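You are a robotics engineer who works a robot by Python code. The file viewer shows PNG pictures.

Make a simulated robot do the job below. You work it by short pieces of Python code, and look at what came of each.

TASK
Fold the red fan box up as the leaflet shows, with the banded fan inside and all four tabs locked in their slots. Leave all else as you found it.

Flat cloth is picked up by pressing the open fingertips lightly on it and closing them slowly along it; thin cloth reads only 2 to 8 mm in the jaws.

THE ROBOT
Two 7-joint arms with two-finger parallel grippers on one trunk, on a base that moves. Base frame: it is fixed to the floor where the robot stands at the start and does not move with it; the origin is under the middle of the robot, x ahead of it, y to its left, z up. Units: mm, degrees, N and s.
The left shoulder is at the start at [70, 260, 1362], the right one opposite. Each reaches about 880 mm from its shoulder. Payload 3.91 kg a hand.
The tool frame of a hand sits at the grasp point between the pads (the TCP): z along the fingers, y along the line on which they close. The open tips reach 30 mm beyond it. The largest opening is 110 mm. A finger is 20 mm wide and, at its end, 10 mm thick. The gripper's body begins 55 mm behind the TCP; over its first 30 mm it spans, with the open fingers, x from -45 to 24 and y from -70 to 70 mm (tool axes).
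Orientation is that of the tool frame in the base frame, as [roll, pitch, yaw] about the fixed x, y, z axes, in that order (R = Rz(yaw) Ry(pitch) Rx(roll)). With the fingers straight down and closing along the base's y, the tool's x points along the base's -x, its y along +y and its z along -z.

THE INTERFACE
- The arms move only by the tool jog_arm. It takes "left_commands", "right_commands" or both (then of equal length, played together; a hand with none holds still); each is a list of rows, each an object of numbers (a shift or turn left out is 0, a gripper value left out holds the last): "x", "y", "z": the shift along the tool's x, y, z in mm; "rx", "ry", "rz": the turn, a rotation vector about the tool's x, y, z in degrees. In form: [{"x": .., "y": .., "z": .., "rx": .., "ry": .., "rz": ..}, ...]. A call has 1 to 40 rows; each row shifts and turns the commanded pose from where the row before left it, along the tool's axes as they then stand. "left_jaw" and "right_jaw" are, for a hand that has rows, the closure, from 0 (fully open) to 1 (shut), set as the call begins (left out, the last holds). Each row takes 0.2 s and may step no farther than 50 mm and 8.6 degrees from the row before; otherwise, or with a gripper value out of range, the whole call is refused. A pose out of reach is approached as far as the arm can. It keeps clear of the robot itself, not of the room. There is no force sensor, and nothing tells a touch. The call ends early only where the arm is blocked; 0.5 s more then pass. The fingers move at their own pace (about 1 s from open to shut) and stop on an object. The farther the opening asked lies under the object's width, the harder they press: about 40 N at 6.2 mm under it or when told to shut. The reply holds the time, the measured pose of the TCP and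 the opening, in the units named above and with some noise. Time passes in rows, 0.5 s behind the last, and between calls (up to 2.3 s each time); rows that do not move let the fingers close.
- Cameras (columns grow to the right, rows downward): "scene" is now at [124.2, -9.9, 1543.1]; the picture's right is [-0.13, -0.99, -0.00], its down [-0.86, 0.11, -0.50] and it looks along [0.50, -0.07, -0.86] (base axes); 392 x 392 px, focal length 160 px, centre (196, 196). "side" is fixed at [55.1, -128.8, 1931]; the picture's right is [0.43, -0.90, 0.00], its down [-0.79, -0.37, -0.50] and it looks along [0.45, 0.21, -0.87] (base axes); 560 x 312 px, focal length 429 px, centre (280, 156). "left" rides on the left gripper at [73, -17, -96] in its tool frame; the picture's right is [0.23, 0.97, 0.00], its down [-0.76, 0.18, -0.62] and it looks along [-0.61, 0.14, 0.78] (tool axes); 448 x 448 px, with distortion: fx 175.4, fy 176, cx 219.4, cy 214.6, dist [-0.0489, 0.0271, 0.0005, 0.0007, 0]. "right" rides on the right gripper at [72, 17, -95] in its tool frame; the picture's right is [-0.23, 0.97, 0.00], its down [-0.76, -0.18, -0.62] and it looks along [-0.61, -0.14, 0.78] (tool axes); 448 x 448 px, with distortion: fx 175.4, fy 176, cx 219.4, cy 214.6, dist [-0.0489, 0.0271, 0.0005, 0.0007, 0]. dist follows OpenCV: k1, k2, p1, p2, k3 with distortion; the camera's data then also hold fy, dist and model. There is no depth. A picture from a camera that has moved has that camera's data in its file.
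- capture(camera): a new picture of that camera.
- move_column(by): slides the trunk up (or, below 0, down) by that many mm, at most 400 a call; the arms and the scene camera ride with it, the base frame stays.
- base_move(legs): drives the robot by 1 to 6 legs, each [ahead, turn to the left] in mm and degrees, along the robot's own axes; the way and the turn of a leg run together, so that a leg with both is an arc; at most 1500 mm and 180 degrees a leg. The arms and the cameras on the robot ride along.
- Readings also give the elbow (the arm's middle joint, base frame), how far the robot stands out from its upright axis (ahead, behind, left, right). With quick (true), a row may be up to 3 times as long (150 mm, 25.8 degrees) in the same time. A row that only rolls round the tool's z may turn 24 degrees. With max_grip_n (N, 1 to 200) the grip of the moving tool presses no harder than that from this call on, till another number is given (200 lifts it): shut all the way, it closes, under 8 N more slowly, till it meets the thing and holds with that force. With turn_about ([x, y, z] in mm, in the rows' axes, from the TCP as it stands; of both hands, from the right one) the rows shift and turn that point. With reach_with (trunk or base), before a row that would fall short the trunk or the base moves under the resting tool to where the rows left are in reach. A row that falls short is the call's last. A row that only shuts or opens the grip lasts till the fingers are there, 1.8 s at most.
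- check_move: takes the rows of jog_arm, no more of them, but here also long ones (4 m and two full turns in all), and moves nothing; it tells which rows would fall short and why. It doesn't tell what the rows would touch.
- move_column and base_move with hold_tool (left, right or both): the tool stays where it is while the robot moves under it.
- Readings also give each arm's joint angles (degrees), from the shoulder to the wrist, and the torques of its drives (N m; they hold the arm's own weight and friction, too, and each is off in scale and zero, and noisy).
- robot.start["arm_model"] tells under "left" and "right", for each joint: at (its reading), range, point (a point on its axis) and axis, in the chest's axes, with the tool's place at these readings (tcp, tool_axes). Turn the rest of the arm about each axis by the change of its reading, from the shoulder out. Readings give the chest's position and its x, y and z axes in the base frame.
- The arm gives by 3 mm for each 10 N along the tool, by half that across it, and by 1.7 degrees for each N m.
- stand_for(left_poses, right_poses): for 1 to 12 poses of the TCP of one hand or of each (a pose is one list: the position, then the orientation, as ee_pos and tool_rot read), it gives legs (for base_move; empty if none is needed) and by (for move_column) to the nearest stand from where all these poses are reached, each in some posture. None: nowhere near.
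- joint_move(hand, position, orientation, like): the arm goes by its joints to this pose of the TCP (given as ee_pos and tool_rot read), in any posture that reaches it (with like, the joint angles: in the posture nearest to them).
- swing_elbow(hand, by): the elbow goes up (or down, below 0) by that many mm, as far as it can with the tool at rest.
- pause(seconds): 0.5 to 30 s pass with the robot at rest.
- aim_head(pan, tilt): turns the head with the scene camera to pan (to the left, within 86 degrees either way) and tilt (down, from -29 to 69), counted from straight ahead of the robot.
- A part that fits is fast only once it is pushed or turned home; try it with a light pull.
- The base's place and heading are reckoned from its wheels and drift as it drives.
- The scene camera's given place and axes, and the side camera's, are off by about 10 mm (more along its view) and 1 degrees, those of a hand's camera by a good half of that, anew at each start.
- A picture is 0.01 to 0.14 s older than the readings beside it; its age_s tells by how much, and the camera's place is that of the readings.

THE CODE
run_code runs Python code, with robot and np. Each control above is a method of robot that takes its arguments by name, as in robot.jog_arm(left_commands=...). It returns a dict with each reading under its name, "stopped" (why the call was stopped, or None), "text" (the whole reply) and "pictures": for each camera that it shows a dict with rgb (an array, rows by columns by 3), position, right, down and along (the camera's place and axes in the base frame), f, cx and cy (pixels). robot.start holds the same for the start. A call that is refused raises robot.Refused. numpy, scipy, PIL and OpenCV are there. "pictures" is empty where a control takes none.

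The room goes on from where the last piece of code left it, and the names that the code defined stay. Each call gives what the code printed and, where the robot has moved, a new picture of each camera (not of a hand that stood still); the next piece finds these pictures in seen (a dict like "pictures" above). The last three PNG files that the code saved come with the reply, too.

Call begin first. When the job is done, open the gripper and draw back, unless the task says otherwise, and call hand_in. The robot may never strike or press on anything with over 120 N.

Request:
begin()

```text
The code runs in /workdir/runs/start0.
time_s: 0.0
left_ee_pos: [610.2, 172.9, 972.2]
left_tool_rot: [180.0, 0.0, 179.9]
left_finger_gap: 110.0
left_joint angles: [37.0, -10.2, 7.7, 73.6, -33.6, -113.5, 31.3]
left_joint torques: [17.51, -2.08, -0.83, 5.04, 0.04, 0.09, 0.02]
left_elbow: [319.0, 195.0, 1083.8]
right_ee_pos: [574.3, -288.3, 1003.4]
right_tool_rot: [180.0, 0.1, 180.0]
right_finger_gap: 109.9
right_joint angles: [79.3, 33.0, -88.8, 78.3, -83.6, -7.9, 134.8]
right_joint torques: [21.28, 0.62, 7.36, 2.56, -0.08, -0.04, 0.15]
right_elbow: [398.9, -438.6, 1299.5]
trunk travel left (down, up): [-872.0, 68.0]
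robot x, y, heading: [-0.4, -0.0, 0.2]
stands out: [662.0, 284.0, 326.0, 511.0]
chest position: [0.6, 0.1, 1361.1]
chest axes: [[1.0, 0.0, -0.0002], [0.0, 1.0, 0.0001], [0.0002, -0.0001, 1.0]]
head pan, tilt: [-7.5, 59.8]
at 0 s; pictures: scene, right, left, side
```

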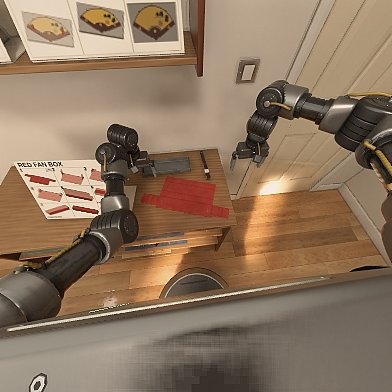

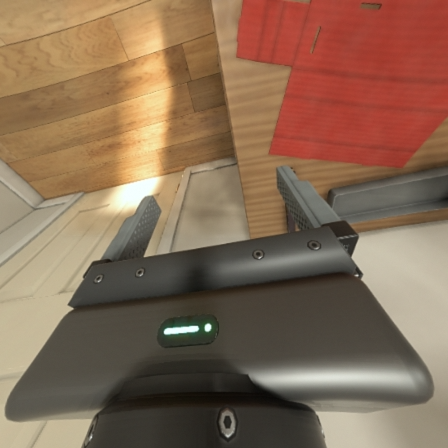

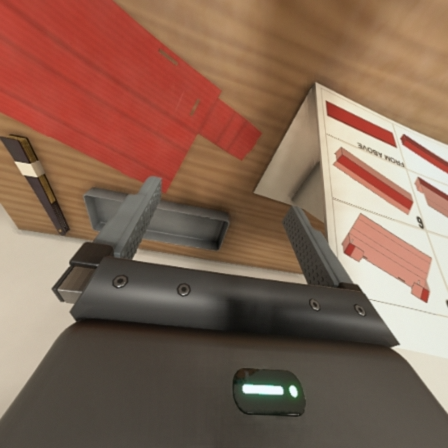

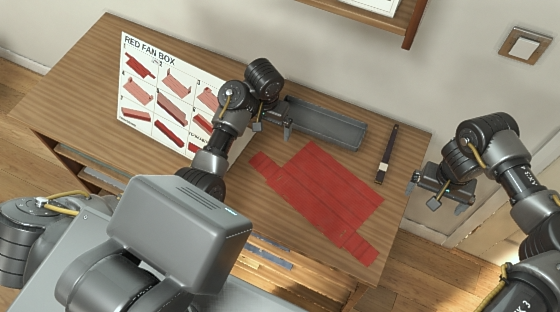

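```python
import numpy as np, cv2, os
from PIL import Image
print(os.getcwd())
print(robot.start.keys())
print(robot.start['arm_model'])
for k,p in robot.start['pictures'].items():
    print(k,{a:b for a,b in p.items() if a!='rgb'})
def save(name,img,s=1,crop=None):
    if crop is not None:
        x0,y0,x1,y1=crop; img=img[y0:y1,x0:x1]
    img=cv2.resize(img,None,fx=s,fy=s,interpolation=cv2.INTER_CUBIC)
    Image.fromarray(img).save(name)
P=robot.start['pictures']
save('a.png',P['side']['rgb'],4,(100,20,440,300))
save('b.png',P['scene']['rgb'],5,(0,120,260,260))
save('c.png',P['left']['rgb'],3)
```

```text
/workdir/runs/start0
dict_keys(['stopped', 'text', 'time_s', 'left_ee_pos', 'left_tool_rot', 'left_finger_gap', 'left_joint angles', 'left_joint torques', 'left_elbow', 'right_ee_pos', 'right_tool_rot', 'right_finger_gap', 'right_joint angles', 'right_joint torques', 'right_elbow', 'trunk travel left (down, up)', 'robot x, y, heading', 'stands out', 'chest position', 'chest axes', 'head pan, tilt', 'pictures', 'arm_model'])
{'left': {'at': [37.04, -10.18, 7.75, 73.6, -33.65, -113.53, 31.28], 'range': [[-66.0, 170.0], [-23.0, 147.0], [-147.0, 147.0], [2.0, 144.0], [-84.0, 84.0], [-115.0, 115.0], [-172.0, 172.0]], 'point': [[69.7, 187.9, 0.1], [69.7, 260.3, 0.1], [137.0, 240.2, -89.1], [319.1, 197.5, -279.2], [547.8, 209.0, -230.4], [608.6, 172.1, -199.5], [608.6, 172.1, -254.5]], 'axis': [[0.0, -1.0, 0.0001], [0.798, 0.0001, 0.6026], [-0.5931, 0.1768, 0.7855], [0.002, -0.9753, 0.2211], [-0.3416, 0.2071, 0.9167], [-0.5191, -0.8547, -0.0004], [-0.0004, -0.0002, 1.0]], 'slides': [False, False, False, False, False, False, False], 'tcp': [608.6, 172.2, -389.5], 'tool_axes': [[-1.0, -0.0002, -0.0004], [-0.0002, 1.0, 0.0002], [0.0004, 0.0002, -1.0]]}, 'right': {'at': [79.26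, 32.98, -88.77, 78.33, -83.65, -7.86, 134.85], 'range': [[-66.0, 170.0], [-23.0, 147.0], [-147.0, 147.0], [2.0, 144.0], [-84.0, 84.0], [-115.0, 115.0], [-172.0, 172.0]], 'point': [[69.7, -187.6, 0.1], [69.7, -260.0, 0.1], [163.3, -321.8, -17.6], [398.3, -440.0, -61.4], [581.1, -296.7, -91.2], [573.6, -289.2, -168.0], [573.6, -289.3, -223.0]], 'axis': [[0.0, -1.0, 0.0001], [-0.1861, -0.0001, -0.9825], [0.8242, -0.5443, -0.1561], [0.1746, -0.0179, 0.9845], [0.6982, -0.7027, -0.1366], [0.7093, 0.7049, -0.0006], [-0.0003, -0.0005, -1.0]], 'slides': [False, False, False, False, False, False, False], 'tcp': [573.5, -289.3, -358.0], 'tool_axes': [[-1.0, 0.0005, 0.0003], [0.0005, 1.0, -0.0005], [-0.0003, -0.0005, -1.0]]}}
scene {'position': array([ 124.2,   -9.9, 1543.1]), 'right': array([-1.304e-01, -9.915e-01, -1.000e-04]), 'down': array([-0.8568,  0.1127, -0.5032]), 'along': array([ 0.499 , -0.0656, -0.8641]), 'f': 160.4, 'cx': 196.0, 'cy': 196.0, 'age_s': 0.107}
right {'position': array([ 501.9, -272.6, 1098.6]), 'right': array([ 0.2282,  0.9736, -0.    ]), 'down': array([ 0.7617, -0.1785,  0.6229]), 'along': array([ 0.6065, -0.1421, -0.7823]), 'f': 175.4, 'cx': 219.4, 'cy': 214.6, 'fy': 176.0, 'dist': array([-0.0489,  0.0271,  0.0005,  0.0007,  0.    ]), 'model': 'radial', 'age_s': 0.105}
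left {'position': array([ 536.6,  154.2, 1067.9]), 'right': array([-2.277e-01,  9.737e-01, -5.000e-04]), 'down': array([0.761 , 0.1782, 0.6238]), 'along': array([ 0.6076,  0.1416, -0.7815]), 'f': 175.4, 'cx': 219.4, 'cy': 214.6, 'fy': 176.0, 'dist': array([-0.0489,  0.0271,  0.0005,  0.0007,  0.    ]), 'model': 'radial', 'age_s': 0.105}
side {'position': array([  55.1, -128.8, 1931. ]), 'right': array([ 0.4262, -0.9046,  0.    ]), 'down': array([-0.786 , -0.3703, -0.4951]), 'along': array([ 0.4479,  0.211 , -0.8688]), 'f': 428.6, 'cx': 280.0, 'cy': 156.0, 'age_s': 0.111}
at 0 s; pictures: a.png, b.png, c.png
```

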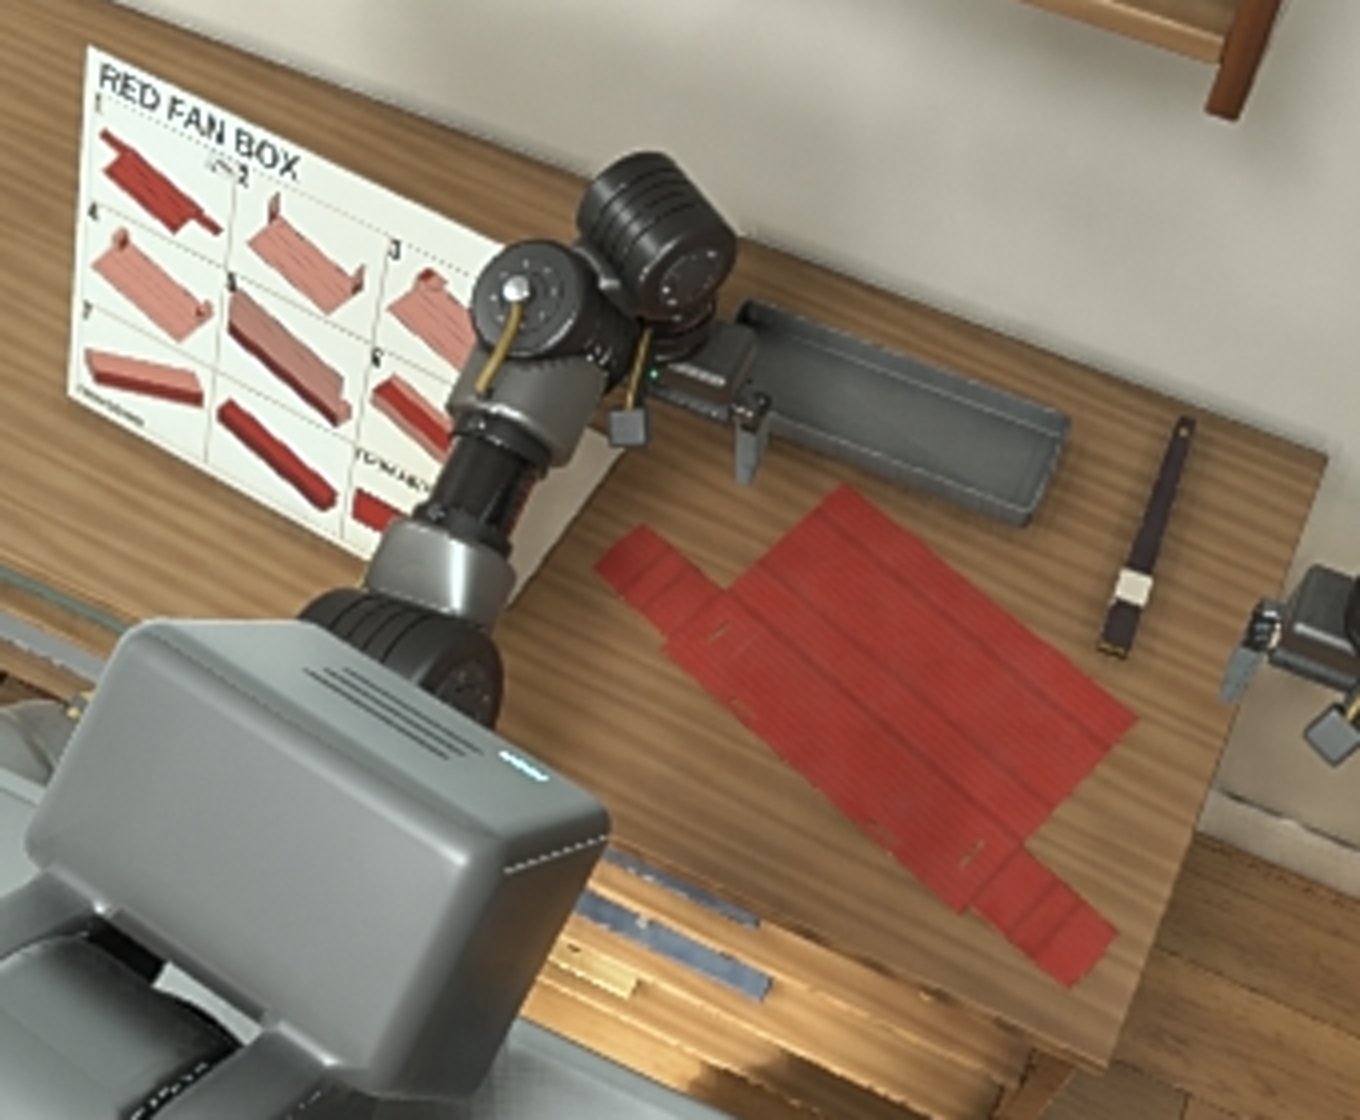

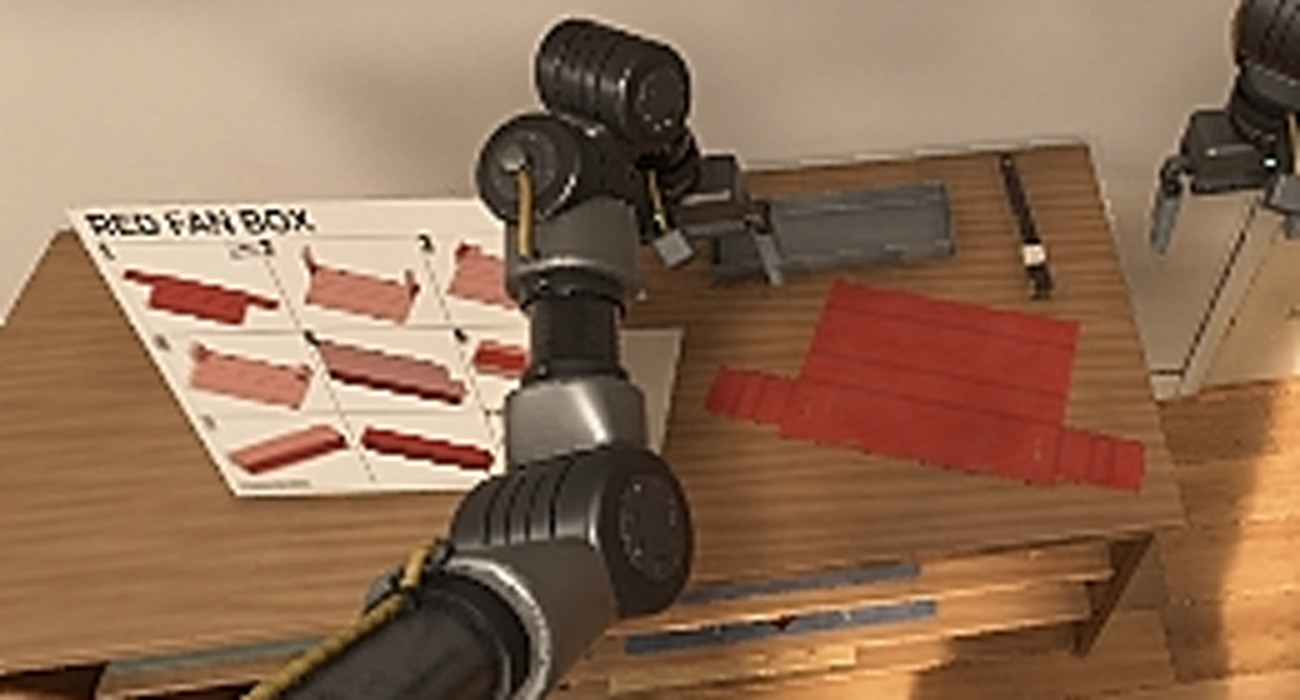

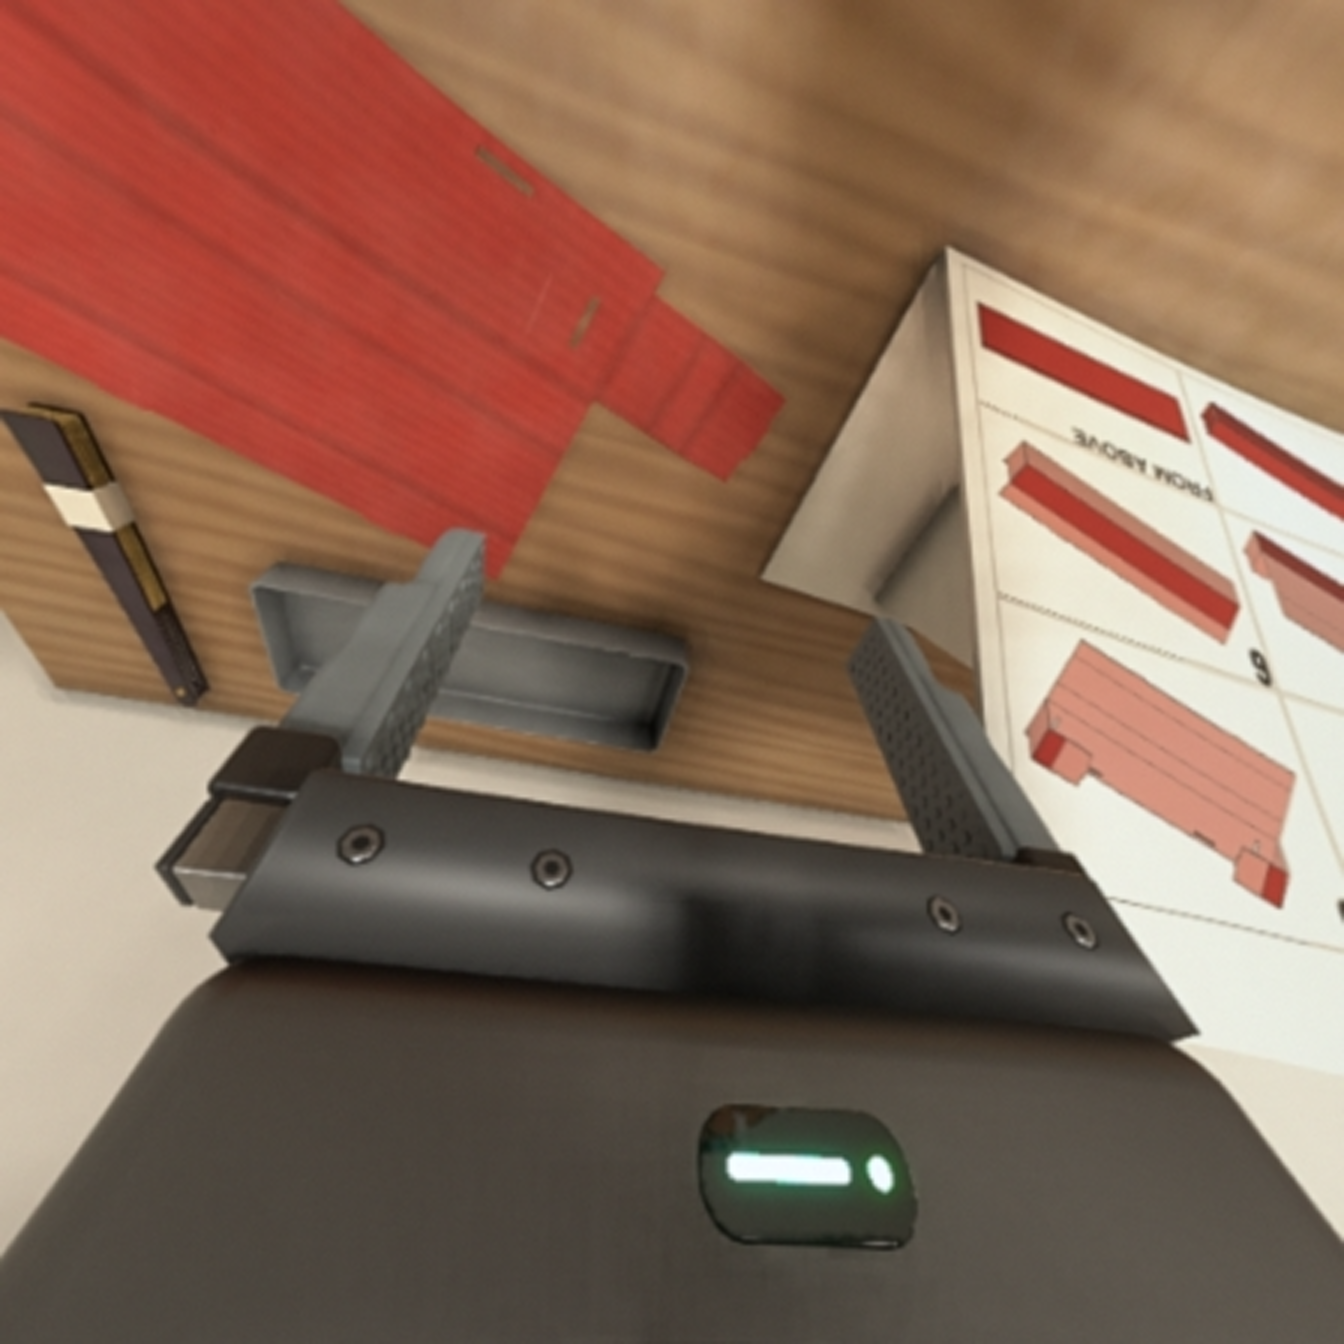

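```python
from scipy.spatial.transform import Rotation as Rot
np.set_printoptions(precision=1,suppress=True,linewidth=150)
def ray(p,u,v):
    if 'dist' in p and p.get('dist') is not None:
        K=np.array([[p['f'],0,p['cx']],[0,p['fy'],p['cy']],[0,0,1]])
        x,y=cv2.undistortPointsIter(np.array([[[u,v]]],float),K,np.array(p['dist']),None,None,(3,50,1e-9))[0,0]
    else:
        x,y=(u-p['cx'])/p['f'],(v-p['cy'])/p['f']
    d=x*np.array(p['right'])+y*np.array(p['down'])+np.array(p['along'])
    return np.array(p['position'],float),d/np.linalg.norm(d)
def onz(p,u,v,z):
    o,d=ray(p,u,v); return o+d*(z-o[2])/d[2]
def proj(p,X):
    X=np.atleast_2d(np.array(X,float))-np.array(p['position'])
    c=np.stack([X@np.array(p['right']),X@np.array(p['down']),X@np.array(p['along'])],1)
    x=c[:,0]/c[:,2];y=c[:,1]/c[:,2]
    if 'dist' in p and p.get('dist') is not None:
        k1,k2,p1,p2,k3=p['dist'];r2=x*x+y*y
        s=1+k1*r2+k2*r2*r2+k3*r2**3
        x,y=x*s+2*p1*x*y+p2*(r2+2*x*x),y*s+p1*(r2+2*y*y)+2*p2*x*y
        return np.stack([p['f']*x+p['cx'],p['fy']*y+p['cy']],1)
    return np.stack([p['f']*x+p['cx'],p['f']*y+p['cy']],1)
def tri(obs):
    A=np.zeros((3,3));b=np.zeros(3);R=[]
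    for p,u,v in obs:
        o,d=ray(p,u,v);M=np.eye(3)-np.outer(d,d);A+=M;b+=M@o;R.append((o,M))
    X=np.linalg.solve(A,b)
    return X,[round(float(np.linalg.norm(M@(X-o))),1) for o,M in R]
S=P['side'];L=P['left'];Rr=P['right'];SC=P['scene']
sd=lambda x,y:(S,100+x/4-.375,20+y/4-.375)
lf=lambda x,y:(L,x/3-.33,y/3-.33)
sc=lambda x,y:(SC,x/5-.4,120+y/5-.4)
print(tri([sd(843,483),lf(497,580),sc(836,280)]))
print(tri([sd(595,568),lf(785,402),sc(704,405)]))
print(tri([sd(643,523),lf(725,480),sc(722,367)]))
print(tri([sd(664,648),lf(663,272)]))
print(tri([sd(1138,717),sc(1079,323),(Rr,269,153)]))
print('leaflet',tri([sd(90,45),sc(68,210)]),tri([sd(68,395),sc(237,495)]))
print('table',tri([sd(1327,457),sc(1088,145)]),tri([sd(1108,1065),sc(1187,525)]))
```

```text
(array([748.6,  89.7, 758.1]), [4.9, 1.7, 3.6])
(array([596.8, 241.2, 751.3]), [5.9, 1.5, 4.6])
(array([654.2, 226.9, 738. ]), [7.0, 3.5, 5.1])
(array([552.1, 156.5, 772.4]), [3.0, 3.0])
(array([ 656.2, -195.6,  739.8]), [13.2, 2.9, 10.8])
leaflet (array([ 693.2,  686.5, 1032.5]), [9.7, 9.7]) (array([535.5, 687.7, 790.8]), [10.0, 10.0])
table (array([ 938.5, -258.2,  757.1]), [7.2, 7.2]) (array([ 388. , -248.9,  778.7]), [12.5, 12.5])
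at 0 s; pictures: none, as the robot has not moved
```

```python
def Rm(rpy): return Rot.from_euler('xyz',rpy,degrees=True).as_matrix()
def rpy(R): return Rot.from_matrix(R).as_euler('xyz',degrees=True)
def Rv(v): return Rot.from_rotvec(np.array(v,float),degrees=True).as_matrix()
last=dict(robot.start)
CMD={h:[np.array(last[h+'_ee_pos'],float),Rm(last[h+'_tool_rot'])] for h in('left','right')}
def upd(r):
    for k,v in r.items():
        if k not in('pictures',): last[k]=v
def meas(h): return np.array(last[h+'_ee_pos'],float),Rm(last[h+'_tool_rot'])
def sync(h): CMD[h]=list(meas(h))
def interp(p0,R0,p1,R1,step,rstep,n=None):
    rv=Rot.from_matrix(R0.T@R1).as_rotvec(degrees=True)
    if n is None: n=max(1,int(np.ceil(max(np.linalg.norm(p1-p0)/step,np.linalg.norm(rv)/rstep)-1e-9)))
    return [(p0+(p1-p0)*i/n,R0@Rv(rv*i/n)) for i in range(1,n+1)]
def torows(p,R,poses):
    rows=[]
    for q,Q in poses:
        d=R.T@(q-p);r=Rot.from_matrix(R.T@Q).as_rotvec(degrees=True)
        rows.append(dict(x=float(d[0]),y=float(d[1]),z=float(d[2]),rx=float(r[0]),ry=float(r[1]),rz=float(r[2])))
        p,R=q,Q
    return rows
def path(h,wps,step=30,rstep=6):
    p,R=CMD[h];out=[]
    for w in wps:
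        q,Q=w if isinstance(w,tuple) else (w,None)
        q=p if q is None else np.array(q,float); Q=R if Q is None else Q
        out+=interp(p,R,q,Q,step,rstep);p,R=q,Q
    return out
def report(h):
    p,R=meas(h);c,C=CMD[h]
    print(h,'pos',p,'err',p-c,'roterr',Rot.from_matrix(R@C.T).as_rotvec(degrees=True),'gap',last[h+'_finger_gap'],'q',np.array(last[h+'_joint angles']))
PIC={}
def play(L=None,Rt=None,lj=None,rj=None,quiet=False,**kw):
    seqs={h:list(s) for h,s in(('left',L),('right',Rt)) if s}
    n=max(len(s) for s in seqs.values())
    for h in seqs: seqs[h]+= [seqs[h][-1]]*(n-len(seqs[h]))
    for i in range(0,n,40):
        a=dict(kw)
        for h,s in seqs.items():
            a[h+'_commands']=torows(*CMD[h],s[i:i+40])
            j=lj if h=='left' else rj
            if j is not None: a[h+'_jaw']=float(j)
        r=robot.jog_arm(**a);upd(r)
        PIC.update(r.get('pictures') or {})
        for h,s in seqs.items(): CMD[h]=list(s[i:i+40][-1])
        if r['stopped']:
            print('STOPPED',r['stopped']);print(r['text'])
            for h in seqs: report(h);sync(h)
            raise RuntimeError('stopped')
    if not quiet:
        for h in seqs: report(h)
    return r
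def go(h,*wps,jaw=None,step=30,rstep=6,**kw):
    s=path(h,wps,step,rstep)
    return play(L=s,lj=jaw,**kw) if h=='left' else play(Rt=s,rj=jaw,**kw)
def chk(h,*wps):
    p,R=CMD[h];out=[]
    for w in wps:
        q,Q=w if isinstance(w,tuple) else (w,None)
        q=p if q is None else np.array(q,float); Q=R if Q is None else Q
        out.append((q,Q));p,R=q,Q
    r=robot.check_move(**{h+'_commands':torows(*CMD[h],out)});print(r['text']);return r
def cap(c):
    r=robot.capture(camera=c);upd(r);PIC[c]=r['pictures'][c];return PIC[c]
DOWN=Rm([180,0,180])
def Rw(*rots,base=None):
    R=DOWN if base is None else base
    for v in rots: R=Rv(v)@R
    return R
Rl=Rw([0,-40,0])
print(Rl)
r=chk('left',([520,172,1050],None),([500,330,1020],Rl),([500,480,1000],Rl),([500,620,1000],Rl))
print(r.keys())
```

```text
[[-0.8  0.   0.6]
 [ 0.   1.   0. ]
 [-0.6  0.  -0.8]]
left hand would fall short: row 1, 2, 3, 4 (row 1: the arm would meet the robot's body; short by 113.0 mm and 0.0 degrees; another posture of the arm reaches the last pose; with reach_with the robot looks for a place from which the rows are in reach)
dict_keys(['stopped', 'text', 'left hand would fall short', 'pictures'])
at 0 s; pictures: scene, side
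```

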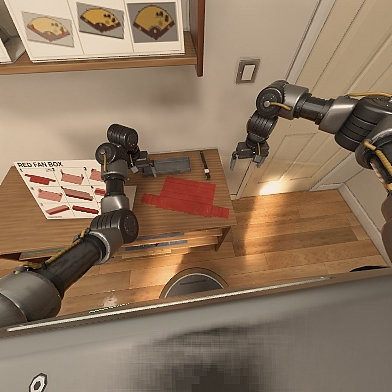

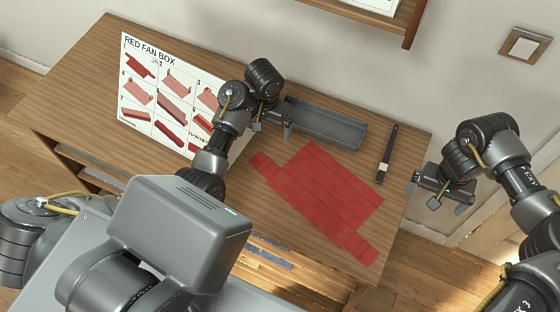

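```python
AM=robot.start['arm_model']
def fk(h,q,full=False):
    m=AM[h];R=np.eye(3);t=np.zeros(3);pts=[];axs=[]
    for i in range(7):
        a=np.array(m['axis'][i]);a=a/np.linalg.norm(a);p=np.array(m['point'][i])
        pts.append(R@p+t);axs.append(R@a)
        Ri=Rv(a*(q[i]-m['at'][i]))
        t=R@(p-Ri@p)+t;R=R@Ri
    c=np.array(last['chest position'])
    CA=np.array(last['chest axes']).T
    pos=CA@(R@np.array(m['tcp'])+t)+c;Ro=CA@R@np.array(m['tool_axes']).T
    if full: return pos,Ro,np.array(pts)@CA.T+c,np.array(axs)@CA.T
    return pos,Ro
from scipy.optimize import least_squares
def ik(h,p,R,q0,wreg=0.02):
    rg=np.array(AM[h]['range']);q0=np.clip(np.array(q0,float),rg[:,0]+1,rg[:,1]-1)
    def f(q):
        a,A=fk(h,q)
        return np.r_[a-p,3*Rot.from_matrix(A@R.T).as_rotvec(degrees=True),wreg*(q-q0)]
    s=least_squares(f,q0,bounds=(rg[:,0],rg[:,1]))
    return s.x,np.linalg.norm(s.fun[:6])
def margin(h,q):
    rg=np.array(AM[h]['range']);return np.minimum(q-rg[:,0],rg[:,1]-q).min()
def iks(h,p,R,n=25,seed=0,show=True):
    rs=np.random.RandomState(seed);rg=np.array(AM[h]['range']);out=[]
    for i in range(n):
        q,e=ik(h,np.array(p,float),R,rs.uniform(rg[:,0],rg[:,1]),0.005)
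        if e<1: out.append(q)
    out.sort(key=lambda q:-margin(h,q))
    if show:
        for q in out[:6]: print(q,'m',round(margin(h,q)),'elbow',fk(h,q,True)[2][3])
    return out
for wps in [[([600,172,1000],Rl),([520,200,1020],Rl),([500,330,1020],Rl),([500,480,1000],Rl),([500,620,1000],Rl)],
            [([600,172,1060],Rl),([560,330,1060],Rl),([520,480,1020],Rl),([520,620,1000],Rl)]]:
    chk('left',*wps)
o=iks('left',[520,480,950],Rl)
o=iks('left',[600,172,900],DOWN)
print(tri([(L,947/3,247/3),sd(425,590)]))
for u,v in [(90,45),(68,395)]: print(onz(*sd(u,v),760))
print(onz(L,947/3,247/3,760),onz(L,762/3,578/3,760))
```

```text
left hand would fall short: row 3 (row 3: the arm would meet the robot's body; short by 77.0 mm and 0.0 degrees; another posture of the arm reaches the last pose; with reach_with the robot looks for a place from which the rows are in reach)
left hand would fall short: row 2 (row 2: the arm would meet the robot's body; short by 77.0 mm and 0.0 degrees; another posture of the arm reaches the last pose; with reach_with the robot looks for a place from which the rows are in reach)
[ 26.9  69.9 -53.3 103.4 -25.5 -31.8  91.3] m 41 elbow [ 156.4  607.1 1232.7]
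[  64.3   72.2 -103.9  103.9  -12.8  -29.8  100.7] m 40 elbow [ 197.5  611.3 1291.8]
[  3.7  51.2  -5.3 101.8 -47.2 -38.8  74.6] m 37 elbow [ 116.7  553.5 1124.4]
[  3.6  50.5  -4.3 101.7 -47.8 -39.1  74. ] m 36 elbow [ 116.3  551.  1121.2]
[  3.3  39.3  10.4 100.6 -58.4 -44.5  65.3] m 26 elbow [ 117.5  504.2 1074. ]
[  6.   28.5  23.5  99.3 -68.3 -51.   56.7] m 16 elbow [ 133.   451.5 1039.2]
[  31.9   -5.4   -5.4   69.4   -8.3 -101.8   15.6] m 13 elbow [ 295.3  222.  1057.8]
[  32.    -5.6   -4.    69.2  -12.8 -101.8   18.9] m 13 elbow [ 296.   221.5 1058.4]
[  32.7   -4.3  -14.9   68.3   22.3 -101.8   -7. ] m 13 elbow [ 299.1  223.8 1060.5]
[  32.9   -4.3  -15.5   68.    24.3 -101.9   -8.5] m 13 elbow [ 299.9  223.7 1061. ]
[  40.5   -5.1    9.    53.3  -72.2 -100.2   68.3] m 12 elbow [ 338.7  231.4 1094.3]
[ 44.8  -2.1   2.9  45.6 -84.  -93.5  83.4] m 0 elbow [ 358.9  248.3 1114.8]
(array([512.9, 311.1, 775.6]), [27.0, 27.0])
[896.4 925.9 760. ]
[558.  705.9 760. ]
[510.9 288.5 760. ] [704.1 265.9 760. ]
at 0 s; pictures: scene, side
```

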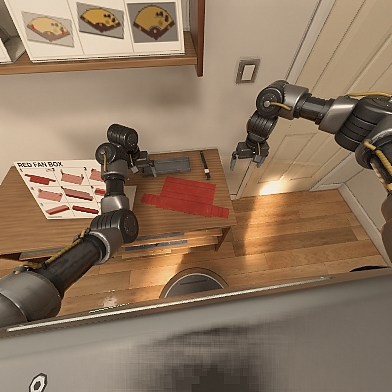

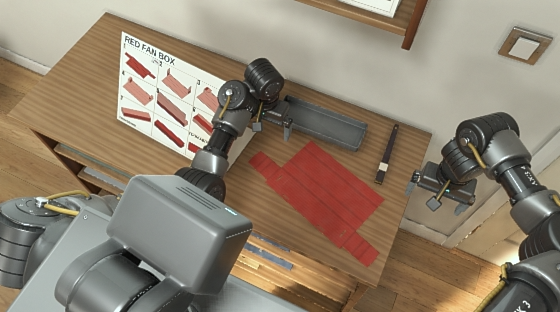

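```python
go('left',([590,150,1010],Rw([0,-25,0])))
r=robot.swing_elbow(hand='left',by=150);upd(r);print(r['text'])
chk('left',([520,200,1040],Rl),([500,330,1020],Rl),([500,480,1000],Rl),([500,620,1000],Rl))
```

```text
left pos [ 589.   148.4 1009.5] err [-1.  -1.6 -0.5] roterr [ 0.  -0.2  0.1] gap 110.0 q [  24.7   -7.4   -3.2   99.7  -37.7 -102.2   40.4]
time_s: 2.2
left_ee_pos: [589.1, 148.5, 1009.8]
left_tool_rot: [-179.9, 25.2, -179.9]
left_finger_gap: 110.0
left_joint angles: [25.6, -10.1, 2.0, 98.8, -48.9, -103.3, 46.4]
left_joint torques: [14.59, -2.96, -0.69, 4.61, 0.4, 0.29, 0.02]
left_elbow: [257.4, 195.2, 1038.4]
left hand out of reach, approached as far as the arm can: row 1
right_ee_pos: [574.6, -288.7, 1003.1]
right_tool_rot: [180.0, 0.0, 180.0]
right_finger_gap: 109.9
right_joint angles: [79.2, 33.0, -88.8, 78.2, -83.6, -7.9, 134.8]
right_joint torques: [21.03, 0.63, 7.16, 2.84, -0.13, -0.03, 0.14]
right_elbow: [398.9, -438.6, 1299.5]
trunk travel left (down, up): [-872.0, 68.0]
robot x, y, heading: [-0.4, -0.0, 0.2]
stands out: [641.0, 284.0, 326.0, 511.0]
chest position: [0.7, -0.3, 1361.2]
chest axes: [[1.0, 0.0, -0.0003], [0.0, 1.0, 0.0004], [0.0003, -0.0004, 1.0]]
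head pan, tilt: [-7.5, 59.8]
every row is in reach
at 2 s; pictures: scene, left, side
```

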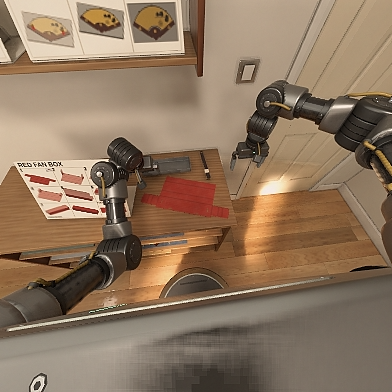

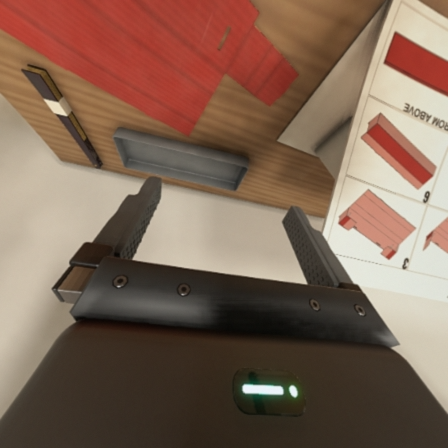

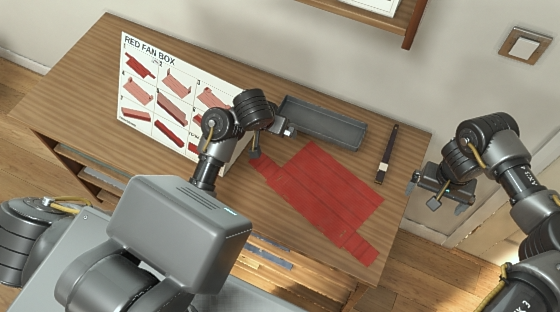

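```python
go('left',([520,200,1040],Rl),([500,330,1020],Rl),([500,480,1000],Rl))
p=cap('left');save('a.png',p['rgb'][::-1,::-1],3)
LEAF=[p]
```

```text
left pos [ 499.2  478.8 1000. ] err [-0.8 -1.2  0. ] roterr [-0.  -0.2 -0.1] gap 110.0 q [ 25.3  -7.2  45.3 112.   40.8 -98.5 -85.9]
at 7 s; pictures: scene, left, side, a.png
```

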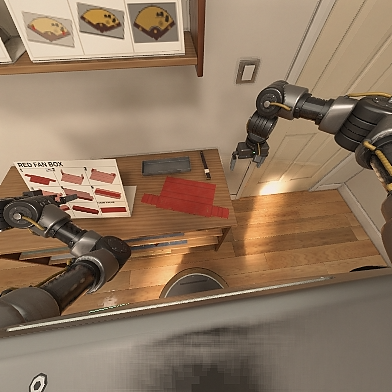

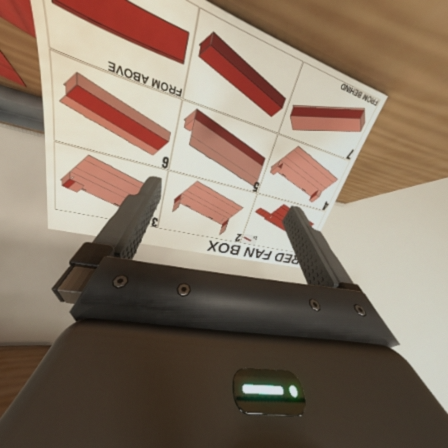

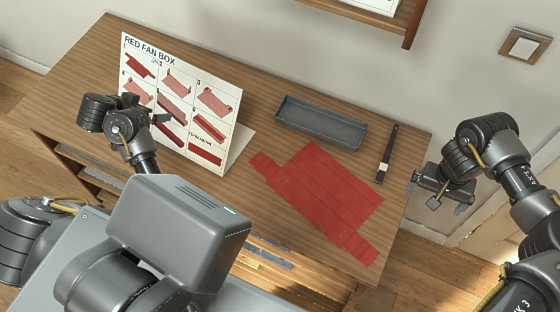

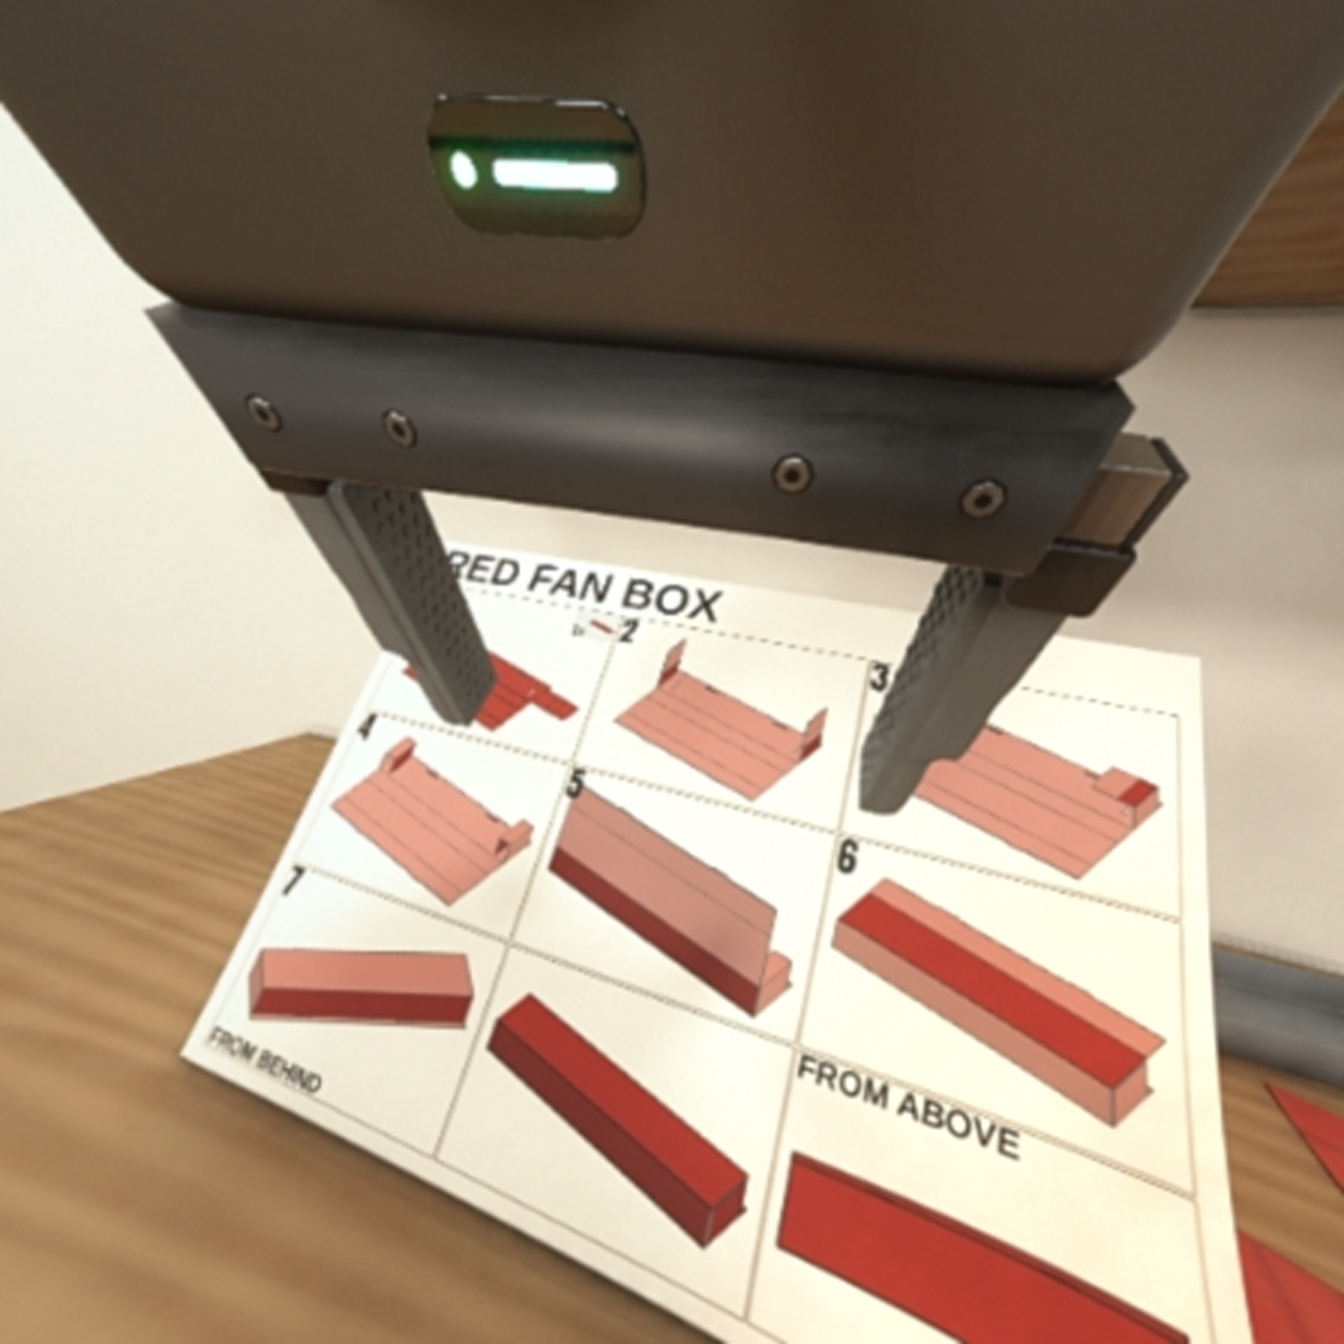

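```python
p=LEAF[0];S=seen['side']
fl=lambda x,y:(p,447-(x/3-.33),447-(y/3-.33))
save('a.png',S['rgb'],6,(105,20,270,190))
print(tri([fl(181,1055),sd(68,395)]),tri([fl(1199,658),(S,243.5,62.5)]))
print(tri([fl(1199,658),(S,243.5,62.5),sc(580,200)]))
```

```text
(array([549.3, 695.6, 777.1]), [2.3, 2.3]) (array([ 699.7,  267.4, 1050.2]), [32.7, 32.7])
(array([ 679.9,  273.7, 1039.2]), [21.3, 49.0, 32.2])
at 7 s; pictures: a.png
```

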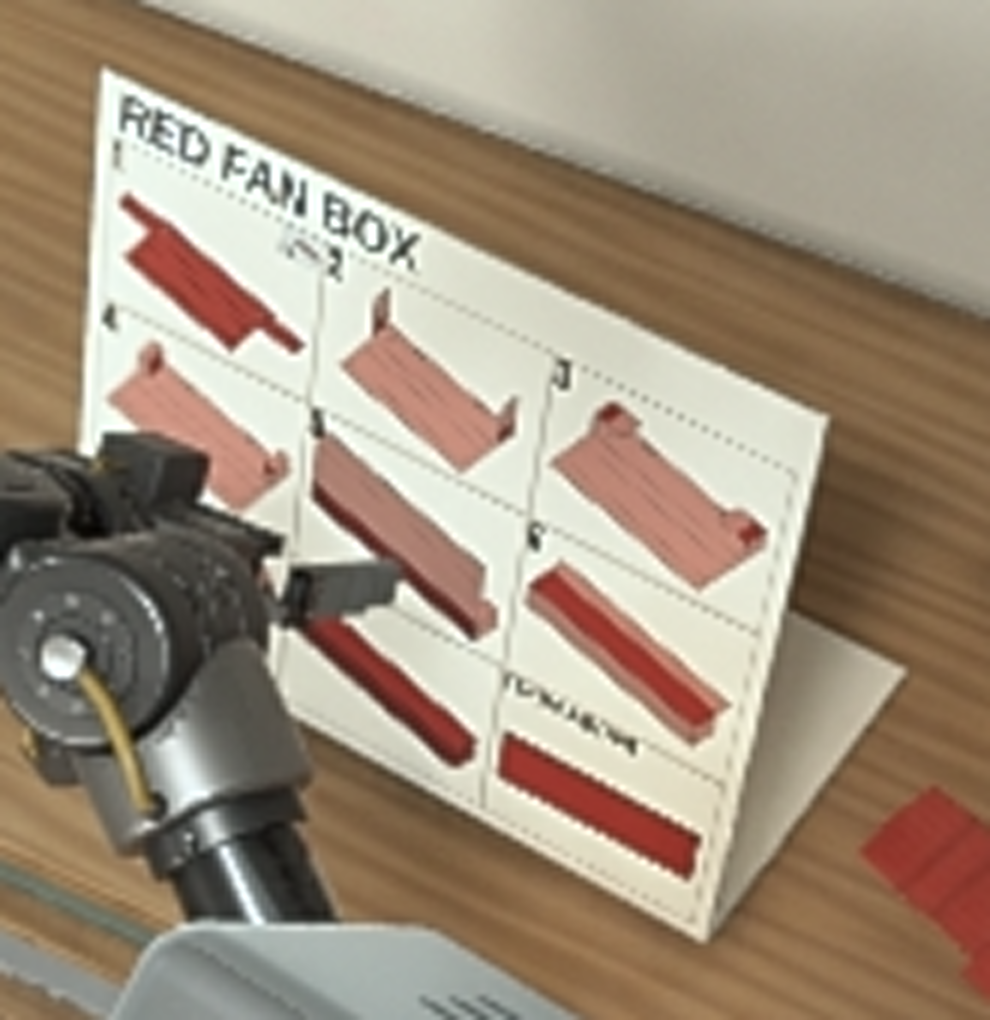

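```python
TR,e=tri([fl(1199,658),(S,243,88.8)]);print(TR,e)
BR,e=tri([(L,947/3,247/3),(S,222.6,176.4)]);print(BR,e)
BL=tri([fl(181,1055),sd(68,395)])[0]
n=np.cross(BL-BR,TR-BR);n/=np.linalg.norm(n); n=n if n[0]<0 else -n
print(n*100,np.linalg.norm(BL-BR),np.linalg.norm(TR-BR))
ex=(BR-BL)/np.linalg.norm(BR-BL);ey=np.cross(n,ex)
print(ex*100,ey*100,(TR-BL)@ex,(TR-BL)@ey)
def rect(p,O,ex,ey,xr,yr,s=3):
    xs=np.arange(xr[0],xr[1],1/s);ys=np.arange(yr[1],yr[0],-1/s)
    X,Y=np.meshgrid(xs,ys)
    W=O+X[...,None]*ex+Y[...,None]*ey
    uv=proj(p,W.reshape(-1,3)).reshape(X.shape+(2,)).astype(np.float32)
    return cv2.remap(p['rgb'],uv[...,0],uv[...,1],cv2.INTER_CUBIC)
LP=(BL,ex,ey);LN=n
Image.fromarray(rect(p,BL,ex,ey,(-20,440),(-20,320))).save('a.png')
```

```text
[ 662.1  264.9 1030. ] [1.7, 1.7]
[512.2 279.2 777.9] [1.5, 1.5]
[-85.5   7.7  51.3] 418.12387967588154 293.63240183546804
[ -8.9 -99.6   0.2] [51.1 -4.4 85.9] 419.50438068369874 293.62915663236373
at 7 s; pictures: a.png
```

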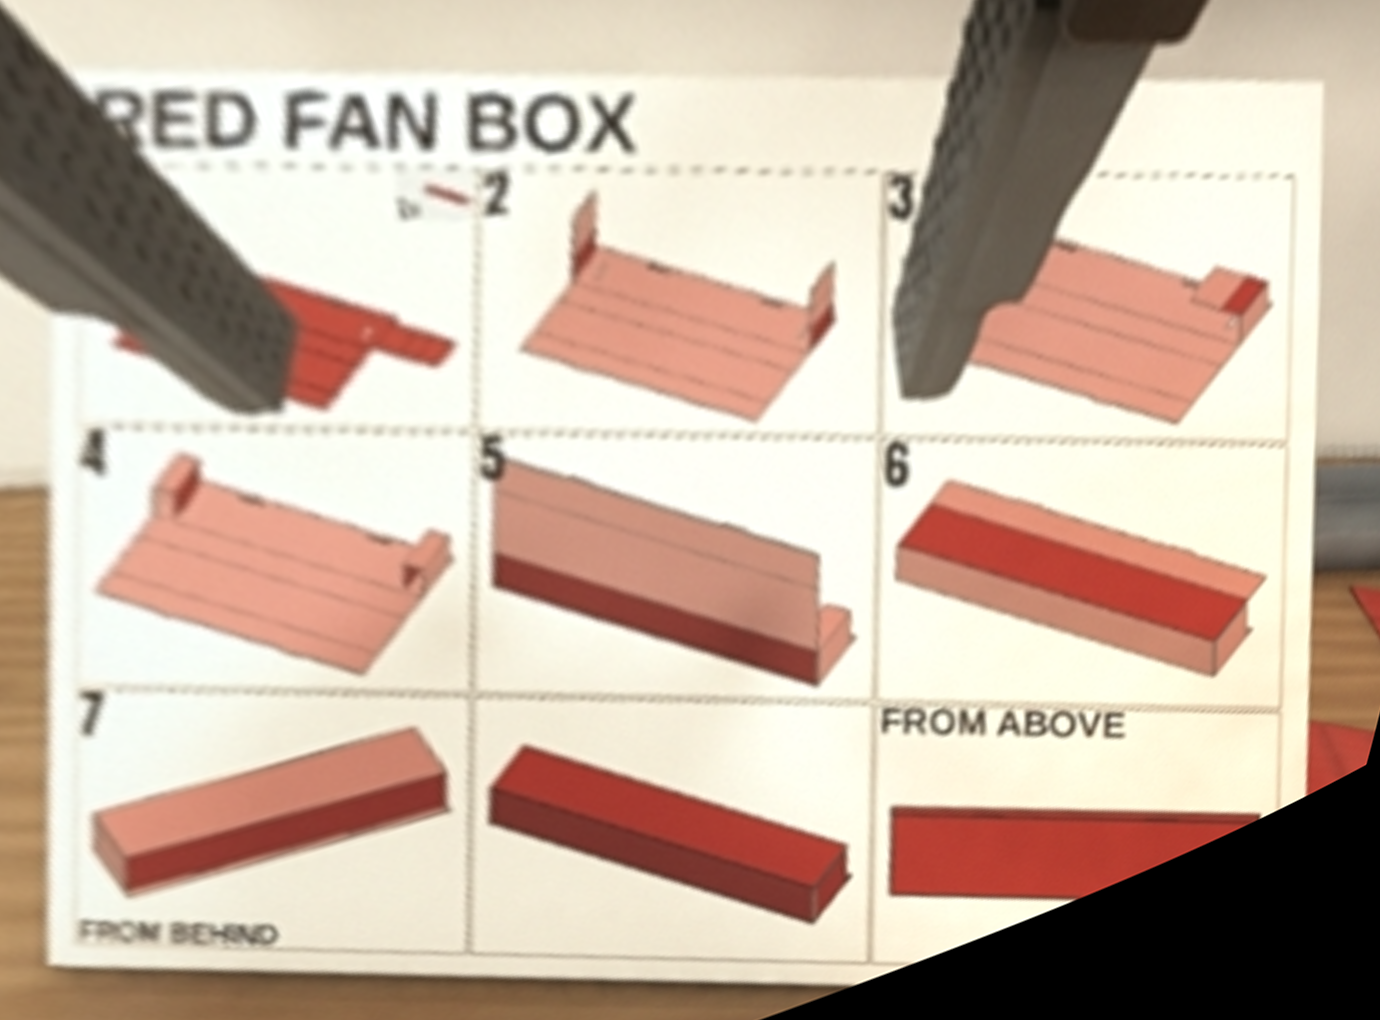

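```python
Rleaf=np.stack([-ey,-ex,-LN],1);print(np.linalg.det(Rleaf))
def leafpose(a,b,d=166):
    c=BL+a*ex+b*ey+LN*d
    return (c-Rleaf@np.array([73,-17,-96]),Rleaf)
W=[leafpose(210,190),leafpose(340,190),leafpose(210,110),leafpose(80,110),leafpose(80,40),leafpose(80,190)]
print([w[0] for w in W])
chk('left',*W)
```

```text
1.0000000000000002
[array([ 606.7,  497.3, 1039.1]), array([ 595.2,  367.8, 1039.4]), array([565.8, 500.8, 970.5]), array([577.3, 630.3, 970.2]), array([541.6, 633.3, 910.1]), array([ 618.2,  626.8, 1038.9])]
left hand would fall short: row 2 (row 2: the arm would meet the robot's body; short by 32.0 mm and 0.0 degrees; another posture of the arm reaches the last pose; with reach_with the robot looks for a place from which the rows are in reach)
at 7 s; pictures: scene, side
```

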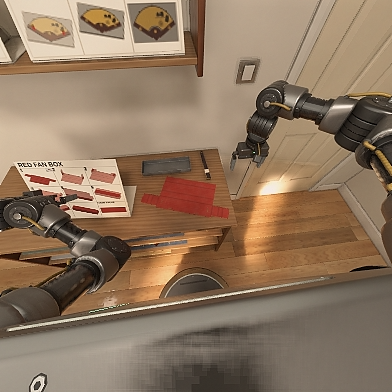

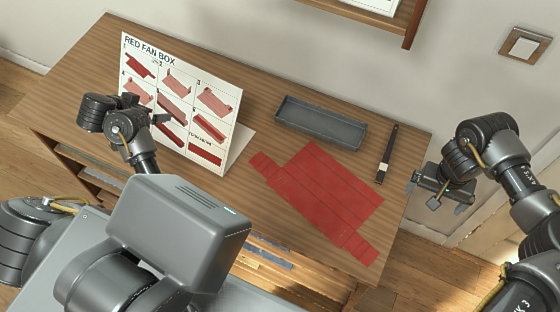

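```python
chk('left',([440,480,1080],Rl),([400,480,1100],Rl))
q=np.array(last['left_joint angles'])
o=iks('left',[400,480,1100],Rl,n=40,show=False)
o.sort(key=lambda q:q[1])
for q in o: print(q,round(margin('left',q)),fk('left',q,True)[2][3])
```

```text
left hand would fall short: row 1, 2 (row 1: joint 6 at its end (1 is at the shoulder); short by 10.0 mm and 0.0 degrees; another posture of the arm reaches the last pose; with reach_with the robot looks for a place from which the rows are in reach)
[112.   24.1 123.9 136.3  84.  -30.2 106.2] 0 [ 386.3  438.8 1471.8]
[112.   24.1 123.9 136.3  84.  -30.2 106.2] 0 [ 386.3  438.8 1471.8]
[112.   24.1 123.9 136.3  84.  -30.2 106.2] 0 [ 386.3  438.8 1471.8]
[112.   24.1 123.9 136.3  84.  -30.2 106.2] 0 [ 386.2  438.8 1471.8]
[115.8  26.6 126.9 136.2  77.7 -30.5 106.4] 6 [ 372.1  452.  1488.2]
[129.1  36.6 136.5 135.8  54.7 -31.6 107.6] 8 [ 309.4  503.2 1528.6]
[132.5  39.5 138.7 135.8  48.7 -31.8 107.9] 8 [ 290.9  516.8 1533.8]
[148.3  53.7 147.  135.5  21.2 -32.4 109.7] 0 [ 202.2  575.5 1527.6]
[-12.6  62.4  29.5 136.3 -84.  -30.2 116. ] 0 [  60.5  602.9 1198.5]
[-15.7  64.8  29.3 136.2 -79.8 -30.4 115.8] 4 [  55.6  609.3 1213.1]
[-22.2  69.3  29.7 136.1 -72.1 -30.8 115.5] 8 [  49.2  619.8 1241.4]
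[-66.   81.8  55.  135.7 -47.9 -31.8 114.2] 0 [  50.1  638.6 1334.3]
[ 82.2  96.6 -98.2 135.7 -41.3 -32.  113.8] 8 [  56.   639.9 1359.7]
[ 44.9  97.3 -66.1 135.6 -34.4 -32.2 113.4] 8 [  64.4  639.5 1385.1]
[ 43.9  97.3 -65.3 135.6 -34.2 -32.2 113.4] 8 [  64.7  639.4 1385.9]
[ 36.2  97.9 -58.9 135.6 -32.4 -32.3 113.3] 8 [  67.3  639.  1392.4]
[ 21.7  99.5 -47.6 135.6 -28.2 -32.3 113. ] 8 [  74.   637.5 1407.3]
[ 16.7 100.4 -44.1 135.6 -26.4 -32.4 112.9] 8 [  77.2  636.6 1413.7]
[-16.  113.4 -30.  135.5  -2.1 -32.6 111.2] 9 [ 132.5  614.  1485.8]
[-34.9 129.1 -34.3 135.6  26.5 -32.4 109.3] 8 [ 219.2  565.  1532.6]
[-55.3 147.  -46.6 135.9  62.5 -31.3 107.2] 0 [ 332.4  485.5 1518.4]
at 7 s; pictures: scene, side
```

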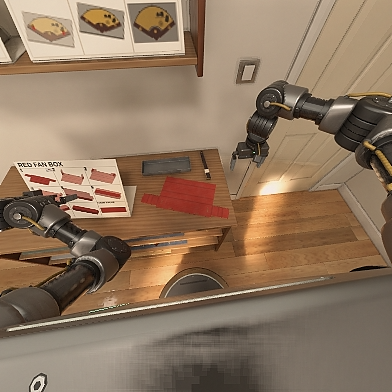

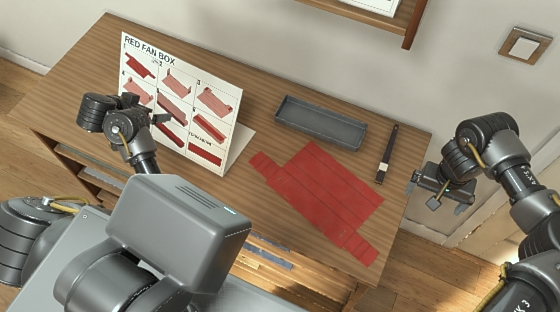

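```python
W=[leafpose(260,190),leafpose(90,190),leafpose(90,110),leafpose(200,110),leafpose(90,50)]
r=chk('left',*W)
if 'every row' in r['text']:
    for i,w in enumerate(W[:3]):
        go('left',w);p=cap('left');LEAF.append(p)
    Image.fromarray(rect(LEAF[1],BL,ex,ey,(140,420),(150,280),5)).save('a.png')
    Image.fromarray(rect(LEAF[2],BL,ex,ey,(0,280),(150,290),5)).save('b.png')
    Image.fromarray(rect(LEAF[3],BL,ex,ey,(0,280),(10,190),5)).save('c.png')
```

```text
every row is in reach
left pos [ 601.8  447.3 1039.7] err [-0.5 -0.2  0.5] roterr [-0.  -0.  -0.2] gap 110.0 q [  58.2  -18.5   81.4  102.3   36.3  -88.  -120.5]
left pos [ 614.5  615.8 1041.5] err [-2.8 -1.   2.6] roterr [-0.   0.2 -0.2] gap 110.0 q [  61.5    6.8   85.8   75.5   28.9  -86.6 -117.1]
left pos [574.7 618.6 970. ] err [-1.7 -1.7 -0.2] roterr [ 0.  -0.1 -0.2] gap 110.0 q [  59.2    8.6   98.    73.2   26.4  -85.7 -126.7]
at 11 s; pictures: scene, left, side, a.png, b.png, c.png
```

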